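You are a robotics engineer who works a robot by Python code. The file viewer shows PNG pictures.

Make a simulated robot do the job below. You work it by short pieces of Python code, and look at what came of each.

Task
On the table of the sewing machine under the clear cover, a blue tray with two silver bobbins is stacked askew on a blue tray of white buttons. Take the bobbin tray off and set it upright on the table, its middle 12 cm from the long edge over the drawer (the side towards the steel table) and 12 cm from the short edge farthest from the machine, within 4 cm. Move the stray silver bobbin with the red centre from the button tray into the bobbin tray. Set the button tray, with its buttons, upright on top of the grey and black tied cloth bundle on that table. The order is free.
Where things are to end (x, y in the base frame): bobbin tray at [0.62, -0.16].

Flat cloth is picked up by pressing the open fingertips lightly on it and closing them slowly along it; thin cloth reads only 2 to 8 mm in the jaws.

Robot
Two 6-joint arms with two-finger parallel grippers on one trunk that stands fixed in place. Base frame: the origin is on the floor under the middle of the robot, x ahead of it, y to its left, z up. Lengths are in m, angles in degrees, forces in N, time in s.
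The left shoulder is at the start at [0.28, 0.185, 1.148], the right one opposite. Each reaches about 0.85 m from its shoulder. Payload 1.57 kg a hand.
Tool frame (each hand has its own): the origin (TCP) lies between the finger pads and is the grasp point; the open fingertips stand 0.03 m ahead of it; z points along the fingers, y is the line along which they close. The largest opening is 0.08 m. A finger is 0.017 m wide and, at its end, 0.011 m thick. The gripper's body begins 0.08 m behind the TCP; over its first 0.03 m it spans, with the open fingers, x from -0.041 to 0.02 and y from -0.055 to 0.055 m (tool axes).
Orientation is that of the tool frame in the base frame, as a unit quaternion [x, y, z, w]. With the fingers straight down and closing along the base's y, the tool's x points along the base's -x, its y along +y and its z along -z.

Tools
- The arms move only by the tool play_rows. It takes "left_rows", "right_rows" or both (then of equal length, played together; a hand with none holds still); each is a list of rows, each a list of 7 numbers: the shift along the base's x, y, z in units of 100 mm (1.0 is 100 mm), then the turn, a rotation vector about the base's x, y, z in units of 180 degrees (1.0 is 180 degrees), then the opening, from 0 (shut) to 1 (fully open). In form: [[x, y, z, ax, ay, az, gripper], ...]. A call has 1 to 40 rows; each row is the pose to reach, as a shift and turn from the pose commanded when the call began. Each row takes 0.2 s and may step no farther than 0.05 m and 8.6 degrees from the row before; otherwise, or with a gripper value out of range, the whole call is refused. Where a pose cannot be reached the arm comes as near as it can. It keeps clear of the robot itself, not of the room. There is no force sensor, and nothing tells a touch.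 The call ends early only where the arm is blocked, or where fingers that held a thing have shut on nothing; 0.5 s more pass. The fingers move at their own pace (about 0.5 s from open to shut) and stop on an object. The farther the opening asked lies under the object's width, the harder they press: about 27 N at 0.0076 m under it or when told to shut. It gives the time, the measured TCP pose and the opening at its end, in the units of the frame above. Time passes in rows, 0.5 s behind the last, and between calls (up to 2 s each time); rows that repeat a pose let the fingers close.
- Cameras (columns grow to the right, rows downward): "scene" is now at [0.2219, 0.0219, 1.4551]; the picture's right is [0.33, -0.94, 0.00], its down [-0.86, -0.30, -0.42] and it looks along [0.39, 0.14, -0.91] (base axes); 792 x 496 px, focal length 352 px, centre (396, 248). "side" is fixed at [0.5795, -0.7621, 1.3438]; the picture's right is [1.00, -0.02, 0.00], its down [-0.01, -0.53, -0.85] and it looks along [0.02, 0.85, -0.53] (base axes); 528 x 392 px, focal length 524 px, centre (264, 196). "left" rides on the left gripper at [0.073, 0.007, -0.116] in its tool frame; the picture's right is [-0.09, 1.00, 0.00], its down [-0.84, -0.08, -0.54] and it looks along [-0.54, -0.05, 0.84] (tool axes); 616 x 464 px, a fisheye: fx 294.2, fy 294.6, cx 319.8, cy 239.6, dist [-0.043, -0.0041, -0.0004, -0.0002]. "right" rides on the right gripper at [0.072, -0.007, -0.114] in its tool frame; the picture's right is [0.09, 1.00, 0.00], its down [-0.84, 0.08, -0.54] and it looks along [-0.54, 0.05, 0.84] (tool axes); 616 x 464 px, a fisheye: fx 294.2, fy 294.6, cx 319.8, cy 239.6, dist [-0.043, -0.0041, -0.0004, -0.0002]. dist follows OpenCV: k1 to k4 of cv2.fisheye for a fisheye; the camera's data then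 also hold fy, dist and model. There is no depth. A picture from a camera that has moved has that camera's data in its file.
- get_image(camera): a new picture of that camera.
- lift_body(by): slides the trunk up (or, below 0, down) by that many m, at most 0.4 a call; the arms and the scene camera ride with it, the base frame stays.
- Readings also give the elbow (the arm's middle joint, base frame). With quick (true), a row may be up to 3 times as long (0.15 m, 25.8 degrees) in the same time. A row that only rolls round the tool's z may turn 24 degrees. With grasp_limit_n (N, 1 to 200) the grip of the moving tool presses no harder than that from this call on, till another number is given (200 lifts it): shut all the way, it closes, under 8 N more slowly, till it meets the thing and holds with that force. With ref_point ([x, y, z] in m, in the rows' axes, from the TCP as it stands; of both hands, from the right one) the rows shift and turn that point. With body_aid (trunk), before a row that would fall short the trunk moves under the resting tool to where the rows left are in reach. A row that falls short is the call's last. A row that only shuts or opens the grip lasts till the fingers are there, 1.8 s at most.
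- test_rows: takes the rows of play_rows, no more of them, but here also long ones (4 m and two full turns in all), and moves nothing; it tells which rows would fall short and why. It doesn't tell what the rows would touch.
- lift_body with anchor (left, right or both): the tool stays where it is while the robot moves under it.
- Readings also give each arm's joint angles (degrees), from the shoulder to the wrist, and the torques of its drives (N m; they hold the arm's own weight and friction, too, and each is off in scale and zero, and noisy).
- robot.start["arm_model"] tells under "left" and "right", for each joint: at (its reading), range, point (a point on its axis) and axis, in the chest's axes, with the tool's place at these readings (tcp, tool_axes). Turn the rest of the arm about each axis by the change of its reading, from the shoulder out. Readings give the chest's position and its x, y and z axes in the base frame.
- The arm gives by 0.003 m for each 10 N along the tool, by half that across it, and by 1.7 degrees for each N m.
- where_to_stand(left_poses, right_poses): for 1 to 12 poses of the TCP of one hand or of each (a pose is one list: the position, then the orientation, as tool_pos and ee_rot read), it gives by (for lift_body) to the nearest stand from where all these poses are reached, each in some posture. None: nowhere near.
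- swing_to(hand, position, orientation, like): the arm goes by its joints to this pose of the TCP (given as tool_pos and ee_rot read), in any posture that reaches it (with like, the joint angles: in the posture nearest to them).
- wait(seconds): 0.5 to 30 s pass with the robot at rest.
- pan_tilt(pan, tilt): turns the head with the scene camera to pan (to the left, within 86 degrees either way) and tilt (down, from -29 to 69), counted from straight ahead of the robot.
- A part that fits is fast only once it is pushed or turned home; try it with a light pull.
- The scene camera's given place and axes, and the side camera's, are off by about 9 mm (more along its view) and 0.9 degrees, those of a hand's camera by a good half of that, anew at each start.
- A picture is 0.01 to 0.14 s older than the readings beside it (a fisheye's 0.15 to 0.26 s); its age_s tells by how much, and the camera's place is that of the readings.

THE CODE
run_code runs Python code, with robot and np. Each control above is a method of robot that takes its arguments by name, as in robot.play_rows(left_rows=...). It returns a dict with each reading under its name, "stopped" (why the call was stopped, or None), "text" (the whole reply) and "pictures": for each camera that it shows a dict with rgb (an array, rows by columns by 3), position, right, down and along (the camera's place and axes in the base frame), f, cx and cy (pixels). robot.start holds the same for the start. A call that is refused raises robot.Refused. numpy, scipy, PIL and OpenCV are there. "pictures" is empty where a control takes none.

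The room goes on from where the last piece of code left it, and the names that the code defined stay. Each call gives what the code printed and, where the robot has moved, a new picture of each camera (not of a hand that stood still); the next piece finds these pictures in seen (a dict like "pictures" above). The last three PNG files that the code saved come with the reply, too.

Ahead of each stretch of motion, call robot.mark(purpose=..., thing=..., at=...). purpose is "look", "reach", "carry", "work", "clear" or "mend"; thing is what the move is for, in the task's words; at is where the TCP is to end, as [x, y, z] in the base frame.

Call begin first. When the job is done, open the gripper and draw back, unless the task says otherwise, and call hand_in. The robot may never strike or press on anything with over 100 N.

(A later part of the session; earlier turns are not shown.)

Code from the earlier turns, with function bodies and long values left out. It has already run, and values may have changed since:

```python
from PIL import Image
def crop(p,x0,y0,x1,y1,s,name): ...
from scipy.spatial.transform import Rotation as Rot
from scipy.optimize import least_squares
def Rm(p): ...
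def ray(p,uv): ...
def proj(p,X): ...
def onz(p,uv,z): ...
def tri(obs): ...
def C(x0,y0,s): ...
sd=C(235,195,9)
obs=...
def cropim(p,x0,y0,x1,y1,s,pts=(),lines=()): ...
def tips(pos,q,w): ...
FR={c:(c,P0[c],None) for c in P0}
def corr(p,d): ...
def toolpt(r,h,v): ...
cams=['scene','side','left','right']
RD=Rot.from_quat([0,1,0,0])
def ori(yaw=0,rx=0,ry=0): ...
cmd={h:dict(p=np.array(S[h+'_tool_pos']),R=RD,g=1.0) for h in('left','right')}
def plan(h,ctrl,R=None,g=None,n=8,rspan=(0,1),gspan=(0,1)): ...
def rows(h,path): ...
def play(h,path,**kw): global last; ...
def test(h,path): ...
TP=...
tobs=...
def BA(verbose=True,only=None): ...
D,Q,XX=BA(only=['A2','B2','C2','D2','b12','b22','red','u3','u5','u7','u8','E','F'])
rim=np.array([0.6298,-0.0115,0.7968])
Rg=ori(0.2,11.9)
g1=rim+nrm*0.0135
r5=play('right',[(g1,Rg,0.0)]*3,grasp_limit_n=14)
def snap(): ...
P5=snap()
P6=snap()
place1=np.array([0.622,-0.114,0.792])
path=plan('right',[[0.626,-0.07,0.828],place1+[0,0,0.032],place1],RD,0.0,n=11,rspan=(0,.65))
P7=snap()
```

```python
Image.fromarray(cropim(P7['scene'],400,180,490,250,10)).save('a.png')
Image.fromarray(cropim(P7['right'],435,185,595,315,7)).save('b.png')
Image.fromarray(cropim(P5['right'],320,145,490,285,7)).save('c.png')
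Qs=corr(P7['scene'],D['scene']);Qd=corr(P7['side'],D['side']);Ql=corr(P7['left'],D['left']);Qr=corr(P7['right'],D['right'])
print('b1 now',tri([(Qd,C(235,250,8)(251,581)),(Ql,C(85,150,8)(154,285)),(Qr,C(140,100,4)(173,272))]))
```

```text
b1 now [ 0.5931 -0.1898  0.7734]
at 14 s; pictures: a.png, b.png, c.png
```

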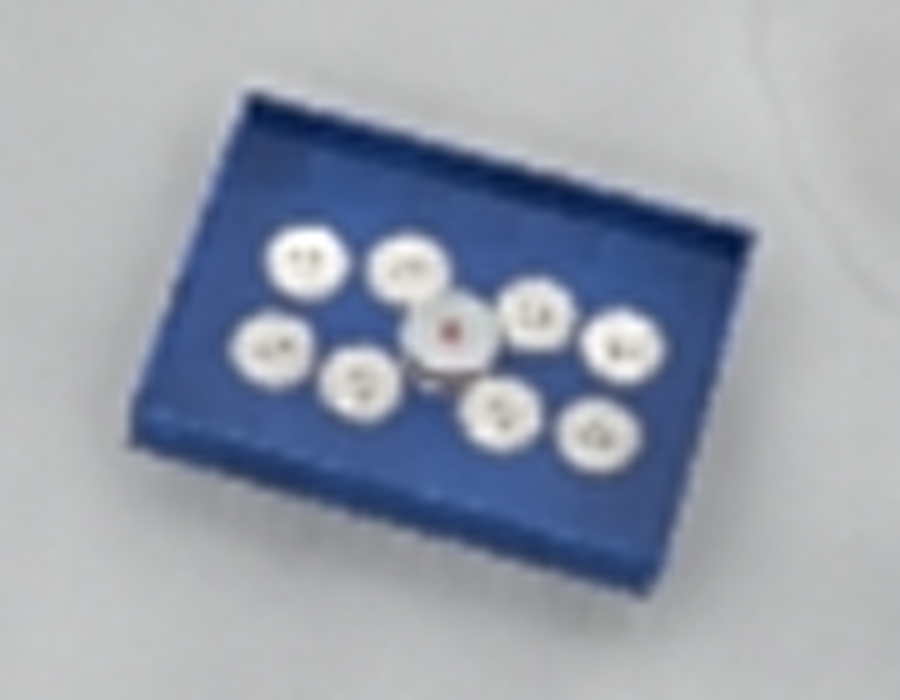

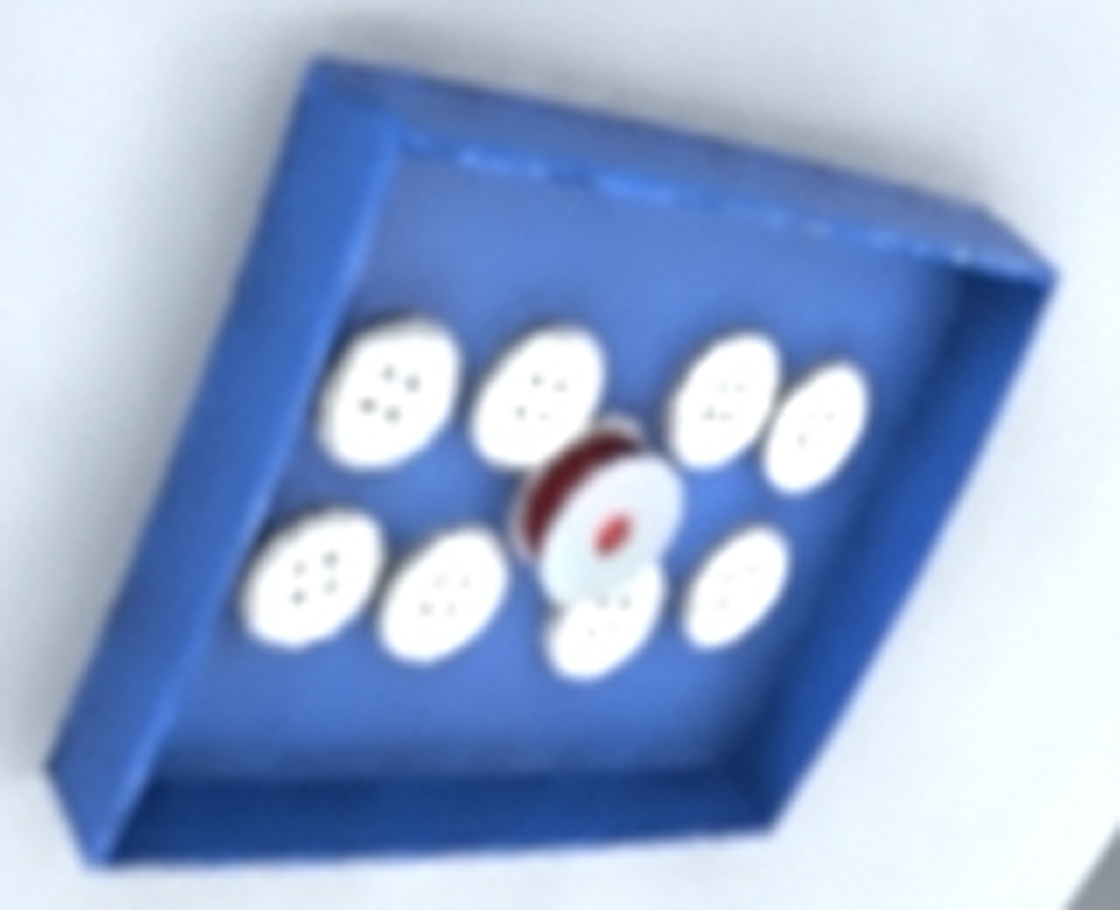

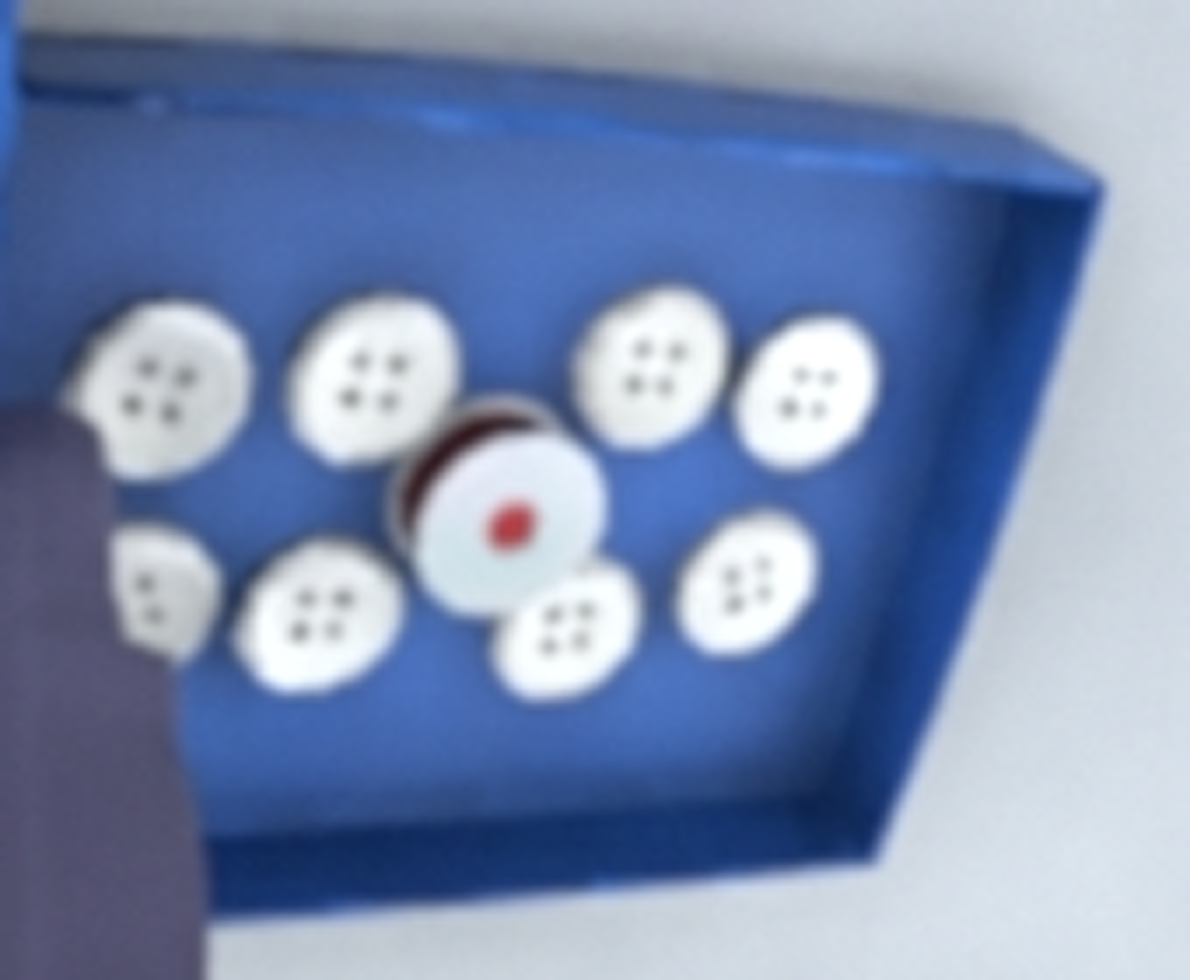

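```python
import inspect
s7=C(400,180,10); q7=C(435,185,7); q5=C(320,145,7); l6=C(115,140,8)
FR['r5']=('right',P5['right'],None); FR['r7']=('right',P7['right'],None); FR['l6']=('left',P6['left'],None)
new={
'red_':dict(scene=s7(451,332),r7=q7(613,535),r5=q5(512,525),l6=l6(784,381)),
'u1_':dict(scene=s7(273,349),r7=q7(816,429),r5=q5(810,393),l6=l6(941,289)),
'u2_':dict(scene=s7(307,262),r7=q7(737,588),r5=q5(749,585),l6=l6(961,398)),
'u3_':dict(scene=s7(361,384),r7=q7(726,402),r5=q5(656,368),l6=l6(846,293)),
'u4_':dict(scene=s7(409,271),r5=q5(568,628),l6=l6(869,433),side=sd(552,292)),
'u5_':dict(scene=s7(500,413),r7=q7(541,398),r5=q5(374,381),l6=l6(714,325)),
'u6_':dict(scene=s7(535,315),r7=q7(444,596),r5=q5(322,615),l6=l6(741,441)),
'u7_':dict(scene=s7(598,435),r7=q7(391,394),r5=q5(160,391),l6=l6(628,346)),
'u8_':dict(scene=s7(622,346),r7=q7(315,578),l6=l6(657,445)),
'E_':dict(scene=s7(132,408),r7=q7(1060,270),r5=q5(1107,183),l6=l6(1030,120),side=sd(260,130)),
'F_':dict(scene=s7(247,90),r7=q7(773,832),r5=q5(878,863),side=sd(665,126)),
'G_':dict(scene=s7(757,232),r7=q7(88,870),l6=l6(594,608)),
'H_':dict(scene=s7(664,560),r7=q7(383,128),l6=l6(492,238)),
'Hb':dict(scene=s7(648,600),r7=q7(313,57),side=C(235,250,8)(240,25)),
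'Gb':dict(r7=q7(46,765),side=C(235,250,8)(640,18)),
'Eb':dict(scene=s7(130,445),r7=q7(985,205),r5=q5(1015,128)),
}
obs.update(new)
SIG={'r1':.0015,'r3':.0015,'r7':.0015}
def BA(only=None):
    names=list(obs); fn=[f for f in FR if FR[f][0] in('left','right')]; tn=list(TP)
    o1=24+3*len(names); o2=o1+6*len(fn)
    x0=np.concatenate([np.concatenate([D[c] for c in cams])]+[tri([(corr(FR[f][1],D[FR[f][0]]),uv) for f,uv in obs[k].items()]) for k in names]+[np.zeros(6*len(fn))]+[TP[t][0] for t in tn])
    R0={f:Rm(v[1]) for f,v in FR.items()}
    byf={f:[(j,obs[k][f],0.3 if k[0] in 'bur' else 1.0) for j,k in enumerate(names) if f in obs[k]] for f in FR}
    byf={f:(np.array([a[0] for a in v]),np.array([a[1] for a in v]),np.array([a[2] for a in v])) for f,v in byf.items()}
    TR=[(np.array(o[2][o[3]+'_tool_pos']),Rot.from_quat(o[2][o[3]+'_ee_rot']).as_matrix(),o[2][o[3]+'_width']) for o in tobs]
    def pv(p,o,R,X):
        c=(np.atleast_2d(X)-o)@R
        if p.get('model')=='fisheye':
            r=np.hypot(c[:,0],c[:,1]); th=np.arctan2(r,c[:,2]); k=p['dist']; rd=th*(1+k[0]*th**2+k[1]*th**4+k[2]*th**6+k[3]*th**8)
            return np.c_[p['cx']+p['f']*rd*c[:,0]/r,p['cy']+p['fy']*rd*c[:,1]/r]
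        return np.c_[p['cx']+p['f']*c[:,0]/c[:,2],p['cy']+p['f']*c[:,1]/c[:,2]]
    def unpack(x):
        Dd={c:x[6*i:6*i+6] for i,c in enumerate(cams)}; N={f:x[o1+6*i:o1+6*i+6] for i,f in enumerate(fn)}
        return Dd,N,{t:x[o2+3*i:o2+3*i+3] for i,t in enumerate(tn)},x[24:o1].reshape(-1,3)
    def res(x):
        Dd,N,T,X=unpack(x); r=[]; W={}
        for c in cams: r.append(Dd[c]/((1 if c in('scene','side') else .6)*np.array([.006,.006,.012,.009,.009,.009])))
        for f in fn: s=SIG.get(f,.0003); r.append(N[f]/np.array([s]*3+[.0007+s]*3))
        for t in tn: r.append((T[t]-TP[t][0])/TP[t][1])
        for f,v in FR.items():
            d=Dd[v[0]]+N.get(f,0); W[f]=(v[1],v[1]['position']+R0[f]@d[:3],R0[f]@Rot.from_rotvec(d[3:]).as_matrix())
            j,uv,sg=byf[f]; r.append(((pv(*W[f],X[j])-uv)/sg[:,None]).ravel())
        for o,(p_,R_,w) in zip(tobs,TR):
            v=T[o[0]]; r.append((pv(*W[o[1]],p_+R_@np.array([v[0],o[4]*(w/2+v[1]),v[2]]))[0]-o[5])/o[6])
        return np.concatenate(r)
    s=least_squares(res,x0,loss='soft_l1',f_scale=2,x_scale=0.01,max_nfev=30)
    Dd,N,T,X=unpack(s.x); sd_=np.sqrt(np.diag(np.linalg.inv(s.jac.T@s.jac)))
    Q={f:corr(v[1],Dd[v[0]]+N.get(f,0)) for f,v in FR.items()}; X=dict(zip(names,X))
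    for c in cams: print(c,Dd[c][:3],np.degrees(Dd[c][3:]))
    for j,k in enumerate(names):
        if only is None or k in only: print(k,X[k],sd_[24+3*j:27+3*j],{f:np.round(proj(Q[f],X[k])-uv,1).tolist() for f,uv in obs[k].items()})
    print(T,{f:(R0[f]@N[f][:3]).round(4).tolist() for f in fn})
    return Dd,Q,X
D,Q,XX=BA(only=list(new))
print('bobbin dia',[np.linalg.norm(onz(Q['r5'],q5(*uv),XX['red_'][2])-XX['red_'])*2 for uv in [(607,500),(414,545),(490,617),(530,428)]])
print('button dia',[np.linalg.norm(onz(Q['r5'],q5(*uv),XX['u5_'][2])-XX['u5_'])*2 for uv in [(459,370),(355,466)]])
```

```text
scene [-0.0007  0.0025  0.0124] [0.7484 0.1374 0.7497]
side [-0.0033  0.0011  0.0066] [ 0.5211 -0.0012 -0.2072]
left [-0.0069  0.0005 -0.0028] [ 0.2717  0.0443 -0.0107]
right [ 0.0038 -0.0022 -0.014 ] [ 0.123  -0.0298 -0.2276]
red_ [0.64   0.0524 0.7719] [0.0008 0.0007 0.0015] {'scene': [0.1, 0.0], 'r7': [-0.0, -0.1], 'r5': [0.1, 0.1], 'l6': [-0.0, 0.1]}
u1_ [0.6271 0.0892 0.7658] [0.0008 0.0007 0.0015] {'scene': [0.0, -0.0], 'r7': [0.1, -0.0], 'r5': [-0.1, 0.0], 'l6': [0.1, 0.0]}
u2_ [0.651  0.0884 0.7661] [0.0008 0.0007 0.0015] {'scene': [-0.0, 0.0], 'r7': [-0.0, 0.1], 'r5': [0.0, -0.0], 'l6': [0.0, -0.1]}
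u3_ [0.6248 0.0684 0.7661] [0.0008 0.0007 0.0015] {'scene': [-0.1, -0.2], 'r7': [0.0, -0.0], 'r5': [-0.0, -0.0], 'l6': [-0.0, 0.0]}
u4_ [0.6564 0.0662 0.7657] [0.0008 0.0007 0.0015] {'scene': [-0.0, -0.1], 'r5': [-0.0, 0.1], 'l6': [0.1, -0.0], 'side': [-0.2, 0.0]}
u5_ [0.6271 0.037  0.766 ] [0.0008 0.0007 0.0015] {'scene': [0.0, 0.0], 'r7': [-0.1, 0.1], 'r5': [0.1, -0.1], 'l6': [-0.0, -0.0]}
u6_ [0.6539 0.0364 0.7658] [0.0008 0.0007 0.0016] {'scene': [-0.1, 0.0], 'r7': [0.1, 0.0], 'r5': [-0.1, 0.1], 'l6': [0.1, -0.1]}
u7_ [0.6286 0.0154 0.766 ] [0.0008 0.0006 0.0016] {'scene': [-0.1, 0.0], 'r7': [-0.0, 0.0], 'r5': [0.0, 0.0], 'l6': [-0.1, -0.0]}
u8_ [0.6522 0.0159 0.7659] [0.0009 0.0007 0.0016] {'scene': [-0.1, 0.1], 'r7': [-0.0, 0.0], 'l6': [-0.0, -0.0]}
E_ [0.5958 0.1157 0.7748] [0.001  0.0014 0.0018] {'scene': [-1.3, 0.3], 'r7': [-0.3, -0.2], 'r5': [0.4, -0.3], 'l6': [-0.6, 2.4], 'side': [0.1, 0.3]}
F_ [0.6842 0.1137 0.777 ] [0.0016 0.002  0.0022] {'scene': [-0.1, -0.2], 'r7': [-0.2, 0.3], 'r5': [0.0, -0.2], 'side': [-0.3, -0.0]}
G_ [ 0.684  -0.0054  0.7778] [0.0016 0.0012 0.0021] {'scene': [0.1, -0.3], 'r7': [0.1, -0.2], 'l6': [-0.1, 0.2]}
H_ [ 0.5964 -0.0054  0.7755] [0.0011 0.0012 0.0021] {'scene': [-0.2, 0.5], 'r7': [-0.0, 0.2], 'l6': [-0.1, 0.0]}
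Hb [ 0.596  -0.0053  0.7607] [0.0012 0.0018 0.0027] {'scene': [0.0, -0.2], 'r7': [-0.0, -0.2], 'side': [0.4, -0.3]}
Gb [ 0.6854 -0.004   0.7594] [0.0021 0.0021 0.0028] {'r7': [0.1, 0.1], 'side': [-0.1, 0.2]}
Eb [0.5955 0.1125 0.7608] [0.0012 0.0022 0.0026] {'scene': [-0.0, 0.3], 'r7': [-0.1, 0.2], 'r5': [0.0, -0.1]}
{'out': array([0.    , 0.0104, 0.0293]), 'in': array([-0.0001,  0.0007,  0.0292])} {'right': [-0.0002, 0.0, -0.0001], 'left': [0.0, -0.0, 0.0], 'r1': [-0.0001, -0.0006, 0.0005], 'r2': [-0.0, 0.0, 0.0001], 'r3': [-0.0002, 0.0019, -0.0002], 'r5': [0.0001, -0.0001, 0.0], 'r7': [0.0007, -0.0002, 0.0007], 'l6': [-0.0, -0.0, -0.0]}
bobbin dia [np.float64(0.021423718877763114), np.float64(0.021427962196091797), np.float64(0.02148993414247873), np.float64(0.021922671540896523)]
button dia [np.float64(0.01791392518409333), np.float64(0.018731578793076346)]
at 14 s; pictures: none, as the robot has not moved
```

```python
robot.mark(purpose='clear',thing='blue tray with two silver bobbins',at=place1.tolist())
play('right',[(place1,RD,0.17)])
gb=np.array([0.640,0.0524,0.7965])
robot.mark(purpose='reach',thing='stray silver bobbin with the red centre',at=gb.tolist())
path=plan('right',[place1+[0,0,0.07],place1+[0,0.02,0.075],gb+[0,0,0.075],gb+[0,0,0.016]],RD,0.45,n=10,gspan=(.15,.7))
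r8=play('right',path)
P8=snap()
q=corr(P8['right'],D['right'])
Image.fromarray(cropim(q,210,115,430,275,5,[XX[k] for k in new]+[toolpt(r8,'right',[0,0,.0293])])).save('a.png')
Image.fromarray(cropim(corr(P8['side'],D['side']),250,185,330,265,11,[XX['red_'],toolpt(r8,'right',[0,-r8['right_width']/2-.0104,.0293])])).save('b.png')
```

```text
stopped None t 14.9 pos [0.6224, -0.1135, 0.7929] cmd [ 0.622 -0.114  0.792] rot err [ 0.    0.11 -0.46] w 0.0143
 joints [-11.8, 55.5, 0.0, 119.9, 0.6, 4.8, 11.5] tq [0.61, -11.71, 0.2, -0.76, -0.03, -0.01, 0.05] chest [0.2798, 0.0007, 1.1484]
stopped None t 17.4 pos [0.6386, 0.0531, 0.8125] cmd [0.64   0.0524 0.8125] rot err [-0.23  0.   -0.11] w 0.0361
 joints [-33.6, 57.1, 0.0, 102.3, -0.4, 20.7, 34.0] tq [1.34, -15.02, 0.19, -2.48, 0.14, -0.06, 0.0] chest [0.28, 0.0006, 1.1483]
at 17 s; pictures: scene, right, side, a.png, b.png
```

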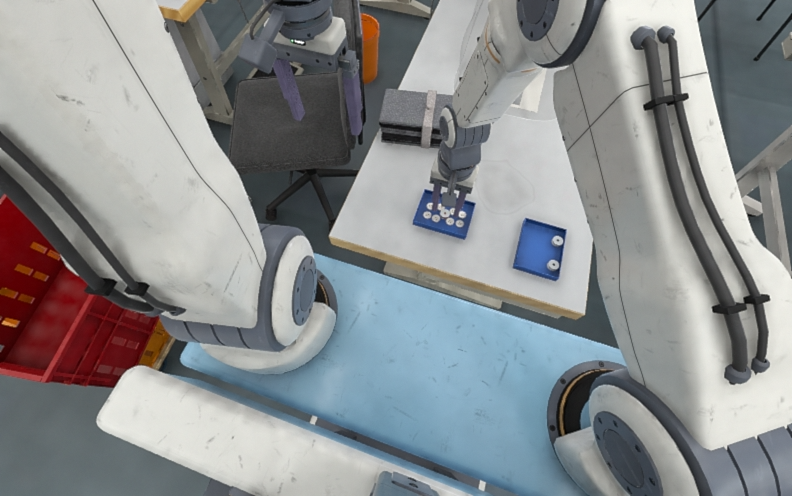

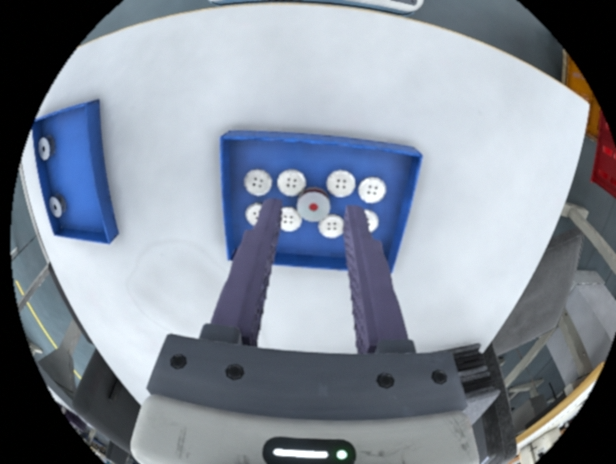

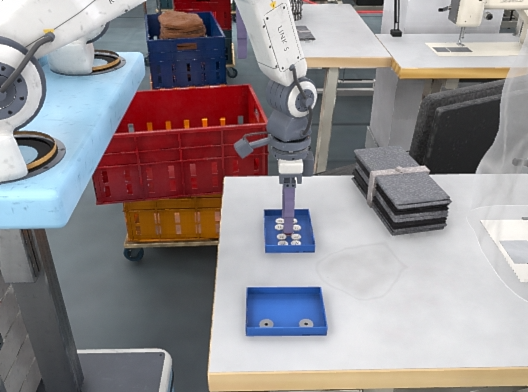

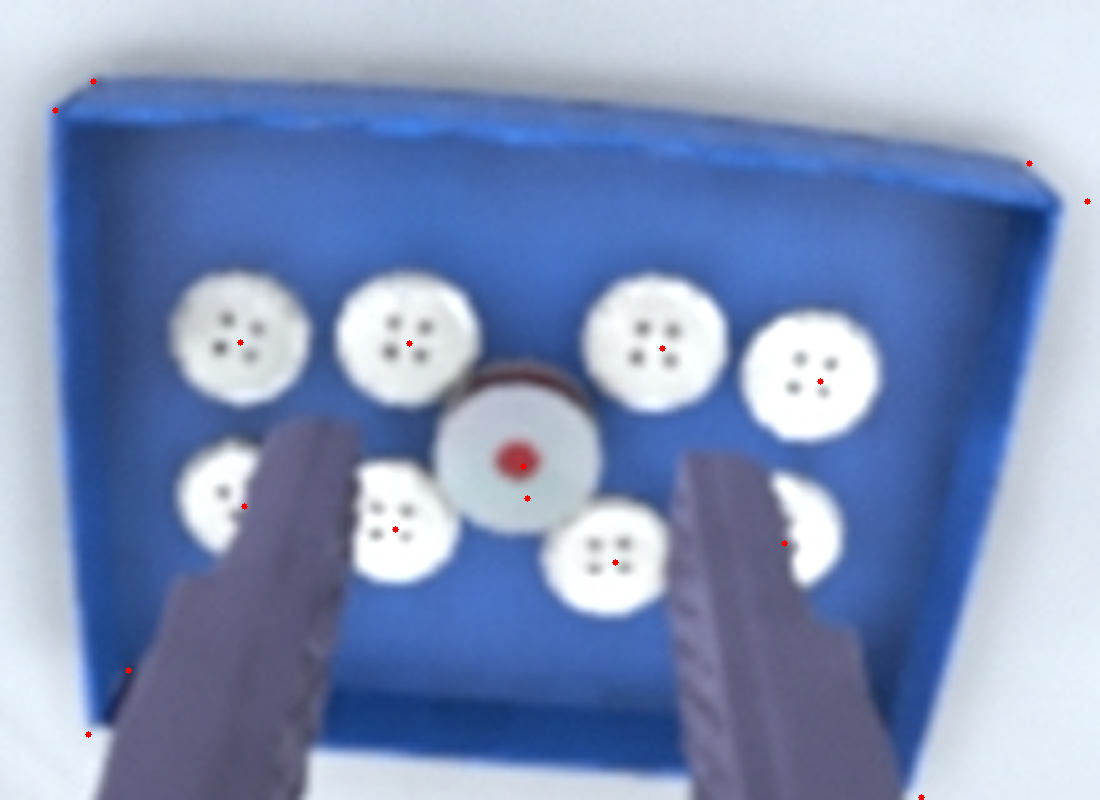

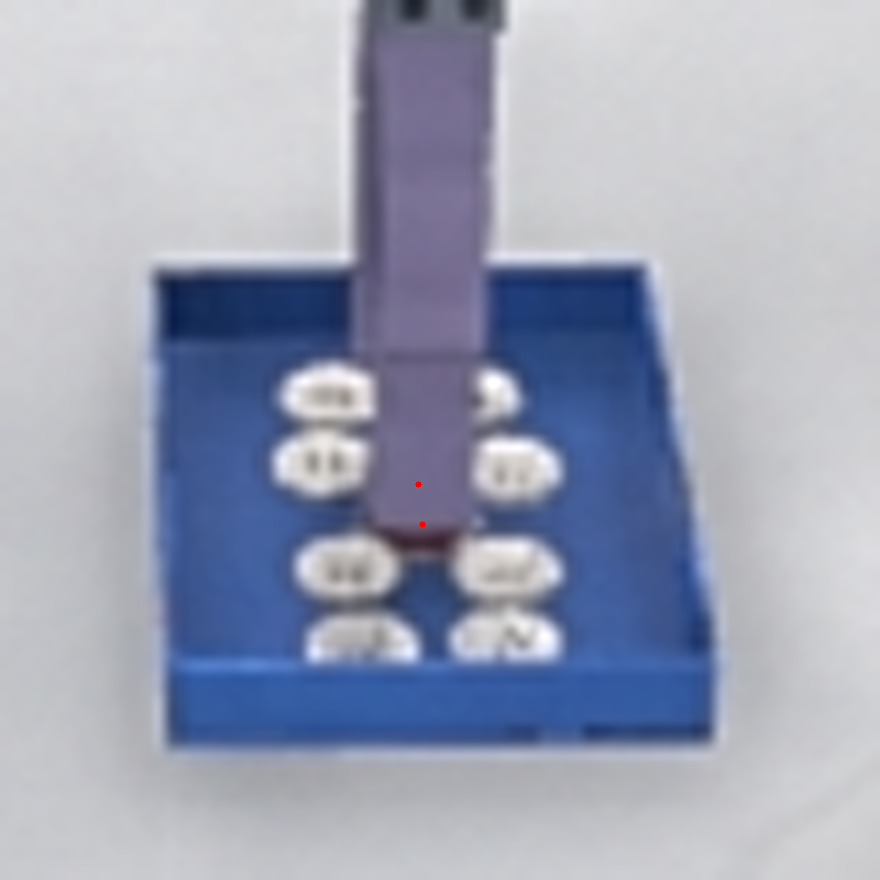

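```python
gb=np.array([0.6405,0.0522,0.7968])
r9=play('right',plan('right',[gb],RD,0.38,n=4))
P9=snap()
q=corr(P9['right'],D['right'])
Image.fromarray(cropim(q,230,150,400,275,7,[XX[k] for k in new]+[toolpt(r9,'right',[0,0,.0293])])).save('a.png')
Image.fromarray(cropim(corr(P9['side'],D['side']),250,185,330,265,11,[XX['red_'],toolpt(r9,'right',[0,-r9['right_width']/2-.0104,.0293])])).save('b.png')
Image.fromarray(cropim(P9['scene'],400,180,490,250,10)).save('c.png')
```

```text
stopped None t 18.5 pos [0.6405, 0.0529, 0.7971] cmd [0.6405 0.0522 0.7968] rot err [-0.23  0.   -0.11] w 0.03
 joints [-33.5, 59.5, 0.0, 100.9, -0.3, 19.7, 33.9] tq [0.94, -15.01, 0.19, -2.52, 0.06, -0.05, 0.03] chest [0.28, 0.0007, 1.1483]
at 18 s; pictures: scene, right, side, a.png, b.png, c.png
```

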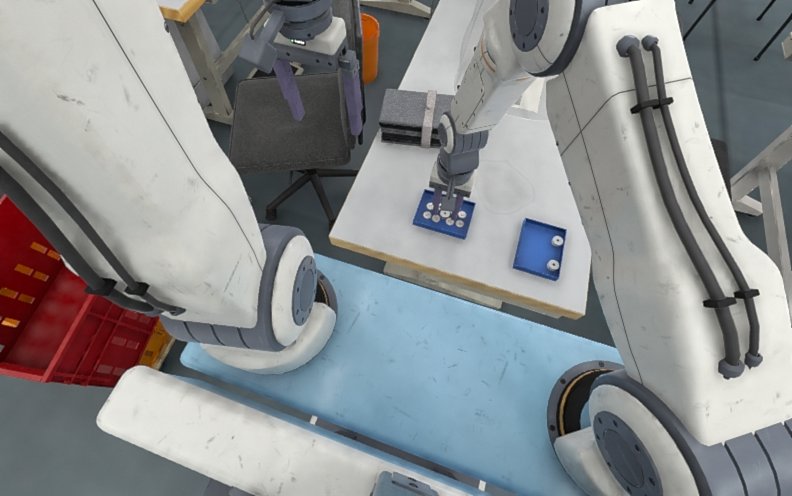

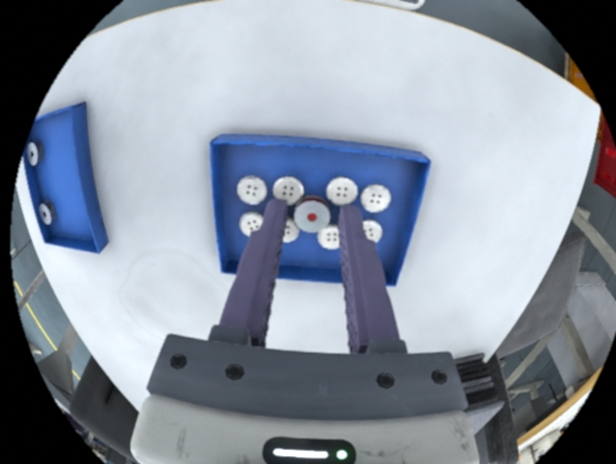

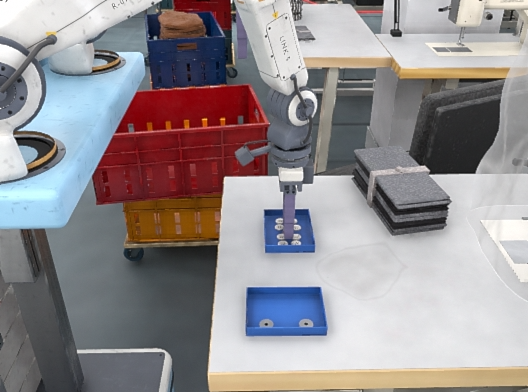

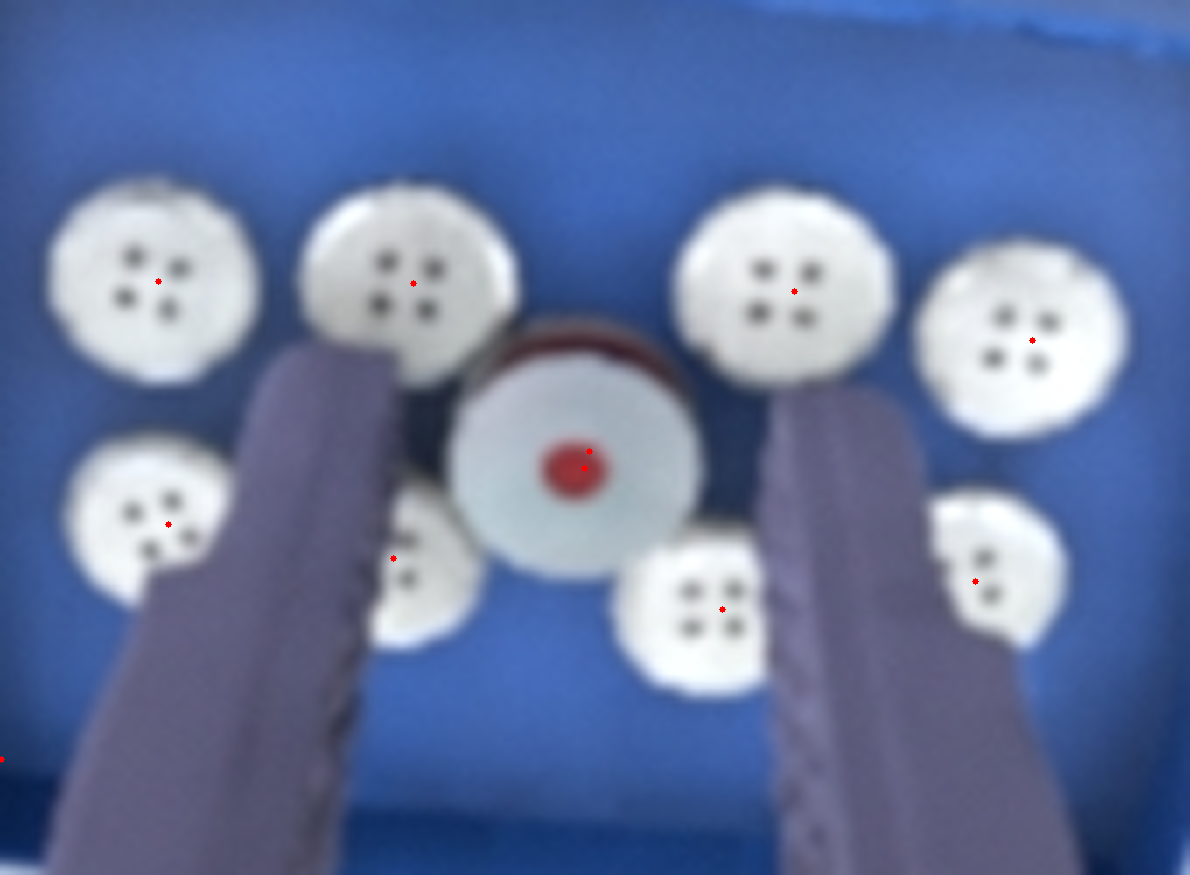

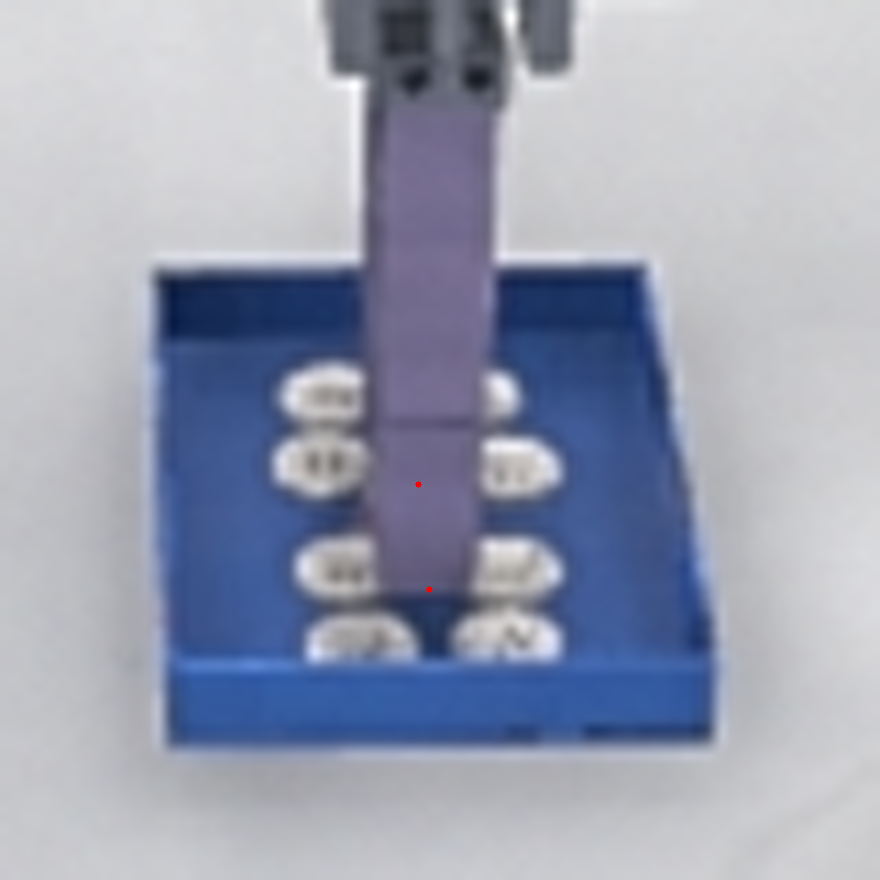

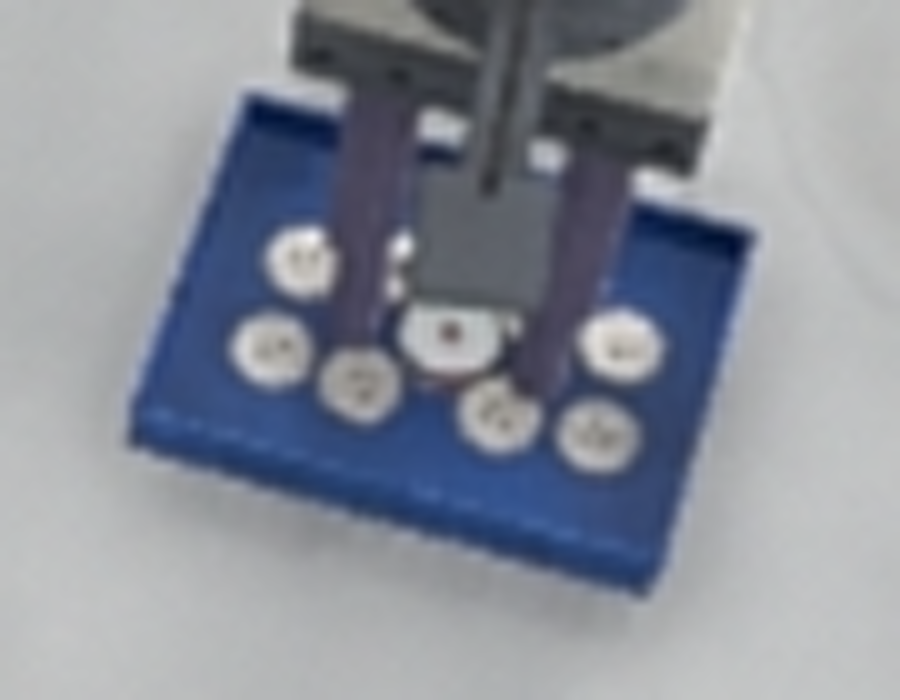

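```python
gb=np.array([0.6405,0.0520,0.7960])
r10=play('right',[(gb,RD,0.0)]*3,grasp_limit_n=10)
P10=snap()
drop=np.array([0.622,-0.152,0.7965])
if 0.016<r10['right_width']<0.024:
    robot.mark(purpose='carry',thing='stray silver bobbin with the red centre',at=drop.tolist())
    r11=play('right',plan('right',[gb+[0,0,0.015],gb+[0,-0.004,0.025]],n=4))
P11=snap()
Image.fromarray(np.hstack([cropim(P['right'],240,150,390,275,4) for P in (P10,P11)])).save('a.png')
Image.fromarray(cropim(P11['side'],235,250,355,350,8)).save('b.png')
Image.fromarray(cropim(P11['scene'],495,205,585,295,10)).save('c.png')
```

```text
stopped None t 20.7 pos [0.6405, 0.0528, 0.7969] cmd [0.6405 0.052  0.796 ] rot err [-0.11  0.23  0.11] w 0.0201
 joints [-33.4, 59.5, 0.0, 100.9, 0.1, 19.8, 33.3] tq [0.9, -13.99, 0.18, -2.42, 0.17, 0.01, -0.02] chest [0.2799, 0.0006, 1.1484]
stopped None t 22.0 pos [0.6403, 0.0482, 0.8207] cmd [0.6405 0.048  0.821 ] rot err [-0.11  0.23  0.  ] w 0.0201
 joints [-32.9, 55.6, 0.0, 103.2, 0.1, 21.3, 32.8] tq [0.92, -15.58, 0.25, -2.35, -0.03, 0.1, 0.09] chest [0.28, 0.0007, 1.1483]
at 22 s; pictures: scene, right, side, a.png, b.png, c.png
```

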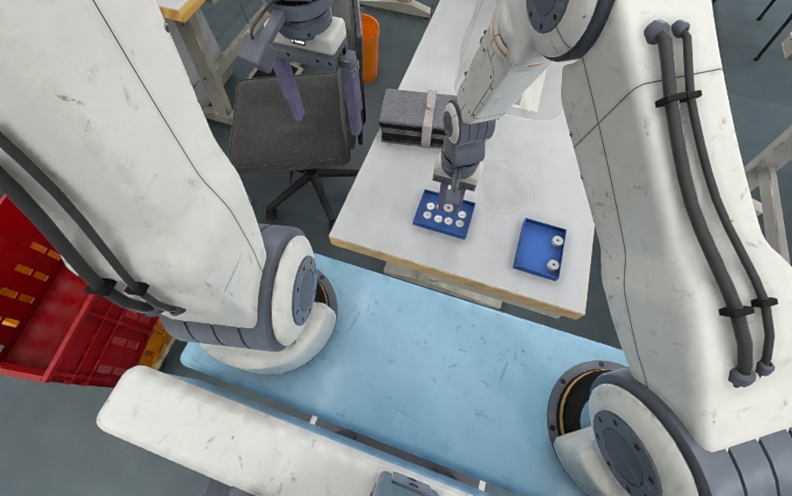

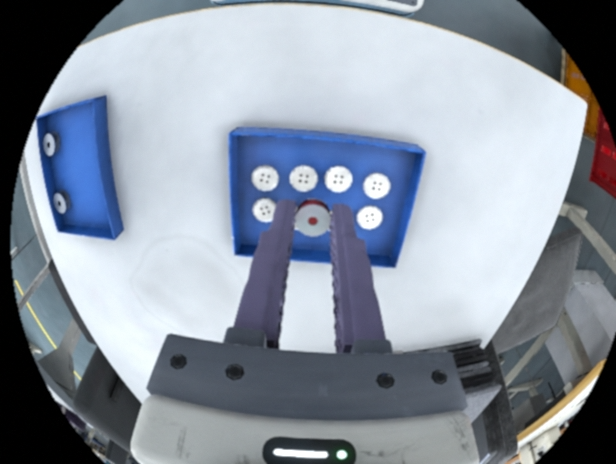

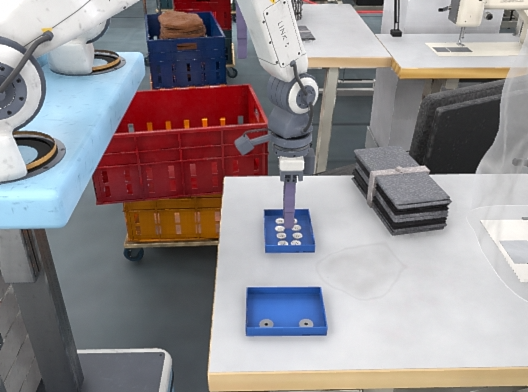

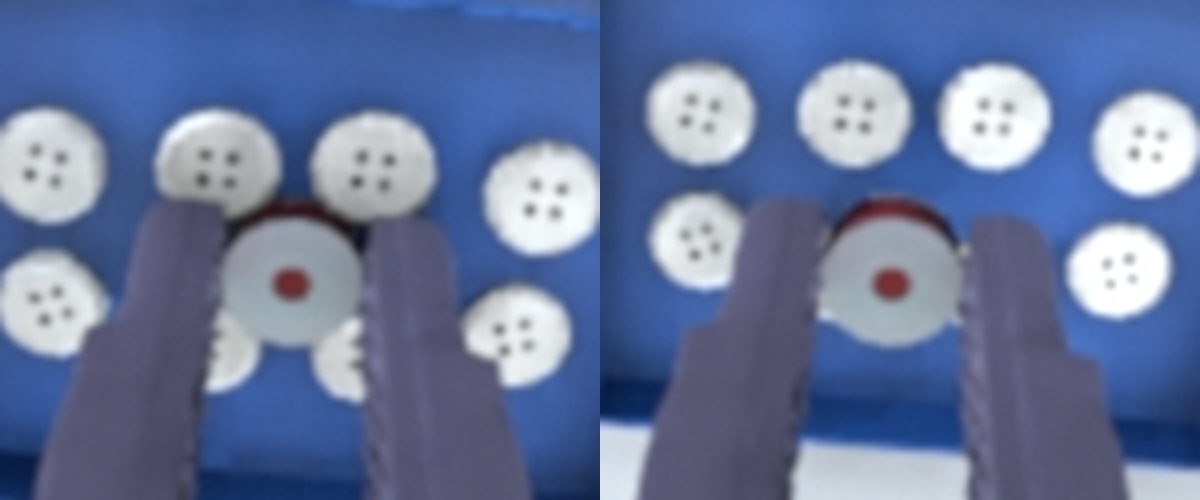

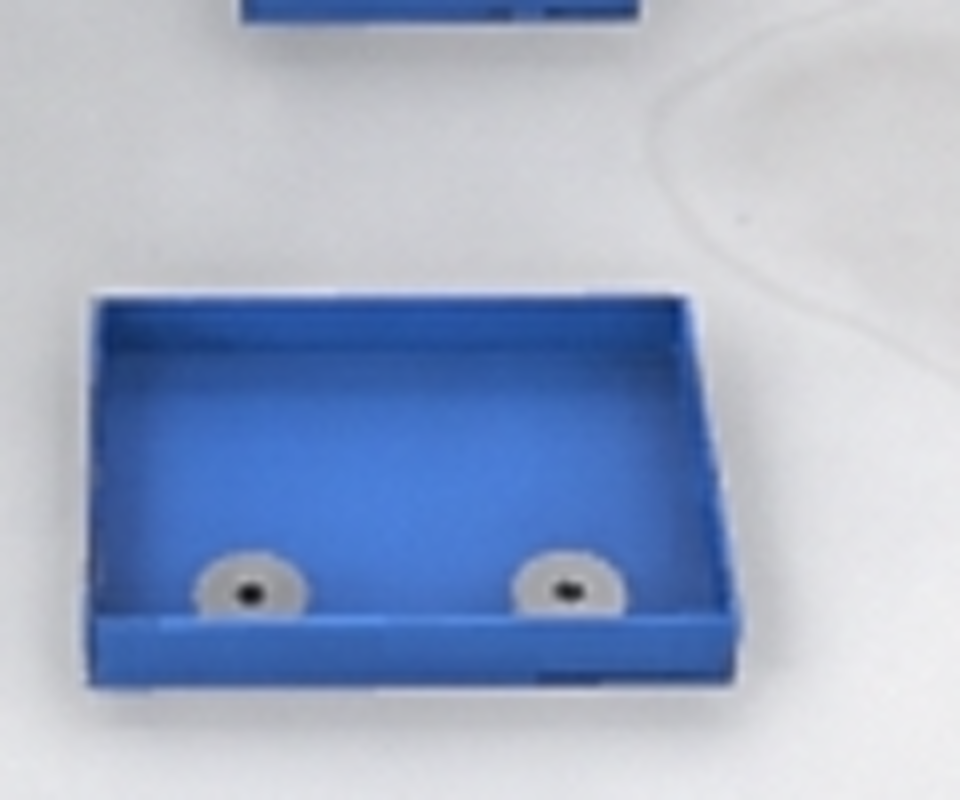

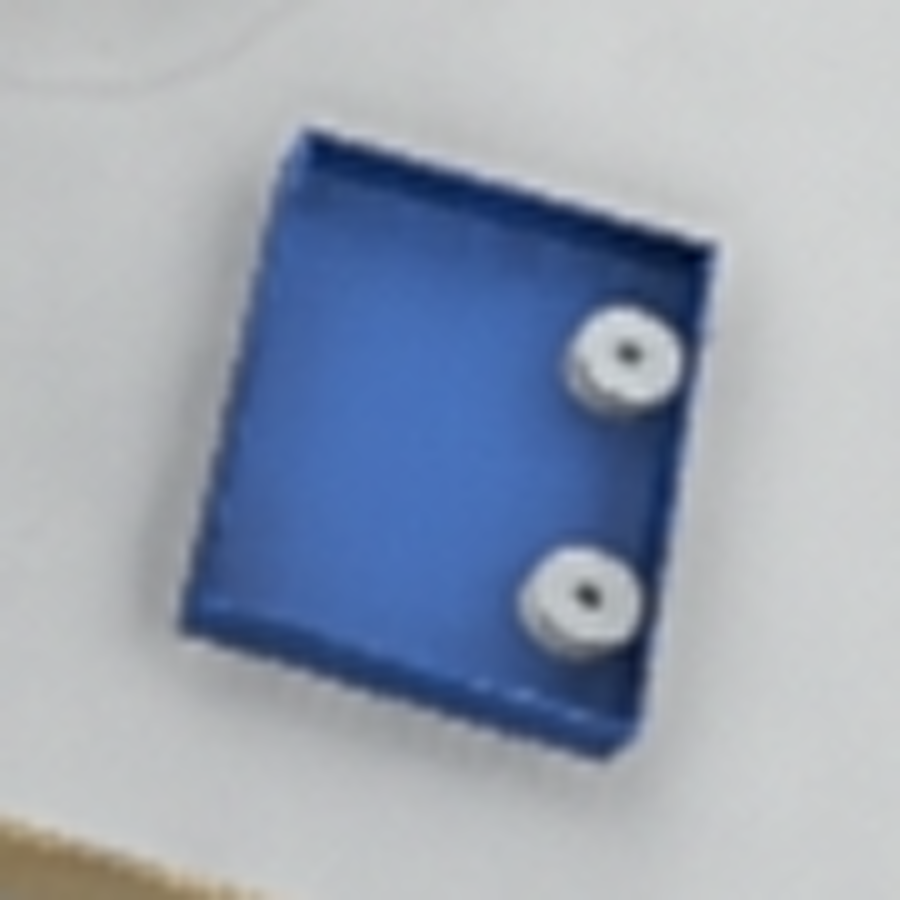

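```python
s11=C(495,205,10); d11=C(235,250,8)
cs=[tri([(Q['scene'],s11(*a)),(Q['side'],d11(*b))]) for a,b in [((303,126),(690,294)),((720,243),(742,614)),((640,730),(88,619)),((197,598),(95,300))]]
print(np.array(cs),np.mean(cs,0))
drop=np.array([0.622,-0.157,0.7968])
robot.mark(purpose='carry',thing='stray silver bobbin with the red centre',at=drop.tolist())
path=plan('right',[[0.638,0.02,0.85],drop+[0,0.0,0.06],drop+[0,0,0.05],drop],n=12)
print(np.array([p for p,_,_ in path]))
r12=play('right',path)
```

```text
[[ 0.6829 -0.1163  0.7765]
 [ 0.6819 -0.2054  0.7779]
 [ 0.5634 -0.2042  0.7782]
 [ 0.5641 -0.1153  0.7763]] [ 0.6231 -0.1603  0.7772]
[[ 0.6398  0.0404  0.8264]
 [ 0.6386  0.0263  0.8322]
 [ 0.6368  0.0071  0.8374]
 [ 0.6347 -0.016   0.8417]
 [ 0.6324 -0.0415  0.8449]
 [ 0.63   -0.0684  0.8467]
 [ 0.6276 -0.0954  0.8468]
 [ 0.6252 -0.121   0.8443]
 [ 0.6233 -0.1431  0.8368]
 [ 0.6222 -0.155   0.8213]
 [ 0.622  -0.1569  0.8062]
 [ 0.622  -0.157   0.7968]]
stopped None t 24.9 pos [0.6222, -0.1554, 0.7972] cmd [ 0.622  -0.157   0.7968] rot err [-0.11  0.23  0.  ] w 0.0201
 joints [-4.9, 54.5, 0.0, 121.6, -1.0, 4.0, 5.8] tq [1.08, -12.82, 0.09, -1.03, -0.02, -0.09, 0.03] chest [0.2799, 0.0006, 1.1484]
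at 25 s; pictures: scene, right, side
```

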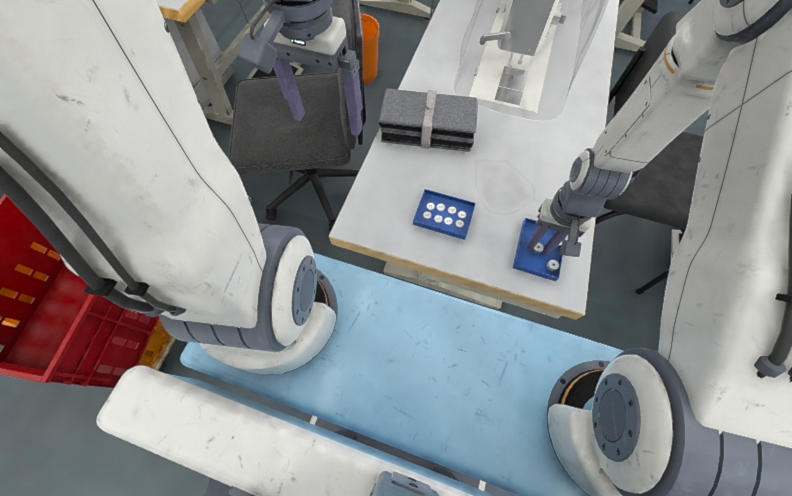

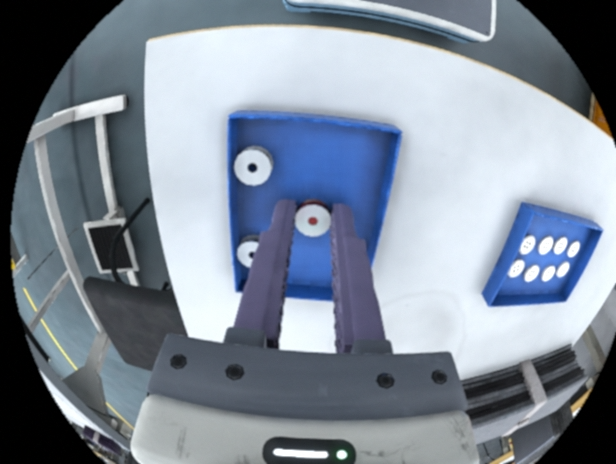

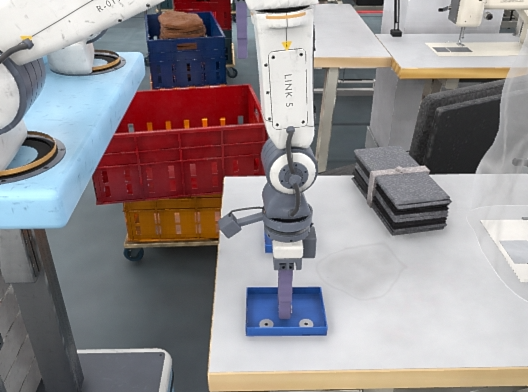

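```python
park=np.array([0.60,-0.20,0.94])
robot.mark(purpose='clear',thing='stray silver bobbin with the red centre',at=park.tolist())
c0=cmd['right']; cmd['right']=dict(c0,g=0.38)
up=plan('right',[drop+[0,0,0.09],park],RD,0.8,n=6,gspan=(.3,1)); cmd['right']=c0
r13=play('right',[(drop,RD,0.38)]*2+up)
P13=snap()
print('cover',[onz(Q['side'],uv,.761) for uv in [(466,212),(475,240),(495,275),(520,298)]],[onz(Q['scene'],uv,.761) for uv in [(455,88),(480,107),(520,117),(555,120)]])
Image.fromarray(cropim(P13['scene'],365,60,505,165,8)).save('a.png')
Image.fromarray(cropim(P13['side'],340,135,480,245,8)).save('b.png')
Image.fromarray(cropim(P13['right'],200,60,600,400,3)).save('c.png')
```

```text
stopped None t 27.2 pos [0.5996, -0.1997, 0.939] cmd [ 0.6  -0.2   0.94] rot err [-0.11  0.34  0.23] w 0.0639
 joints [2.4, 27.5, 0.0, 131.4, -0.3, 21.3, -2.2] tq [1.28, -10.94, 0.19, -2.69, -0.04, 0.11, 0.07] chest [0.28, 0.0006, 1.1483]
cover [array([1.0043, 0.1221, 0.761 ]), array([0.9877, 0.0269, 0.761 ]), array([ 0.9852, -0.0736,  0.761 ]), array([ 1.0029, -0.1308,  0.761 ])] [array([1.039 , 0.1329, 0.761 ]), array([0.9913, 0.0523, 0.761 ]), array([ 0.9897, -0.0542,  0.761 ]), array([ 1.0081, -0.1418,  0.761 ])]
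at 27 s; pictures: scene, right, side, a.png, b.png, c.png
```

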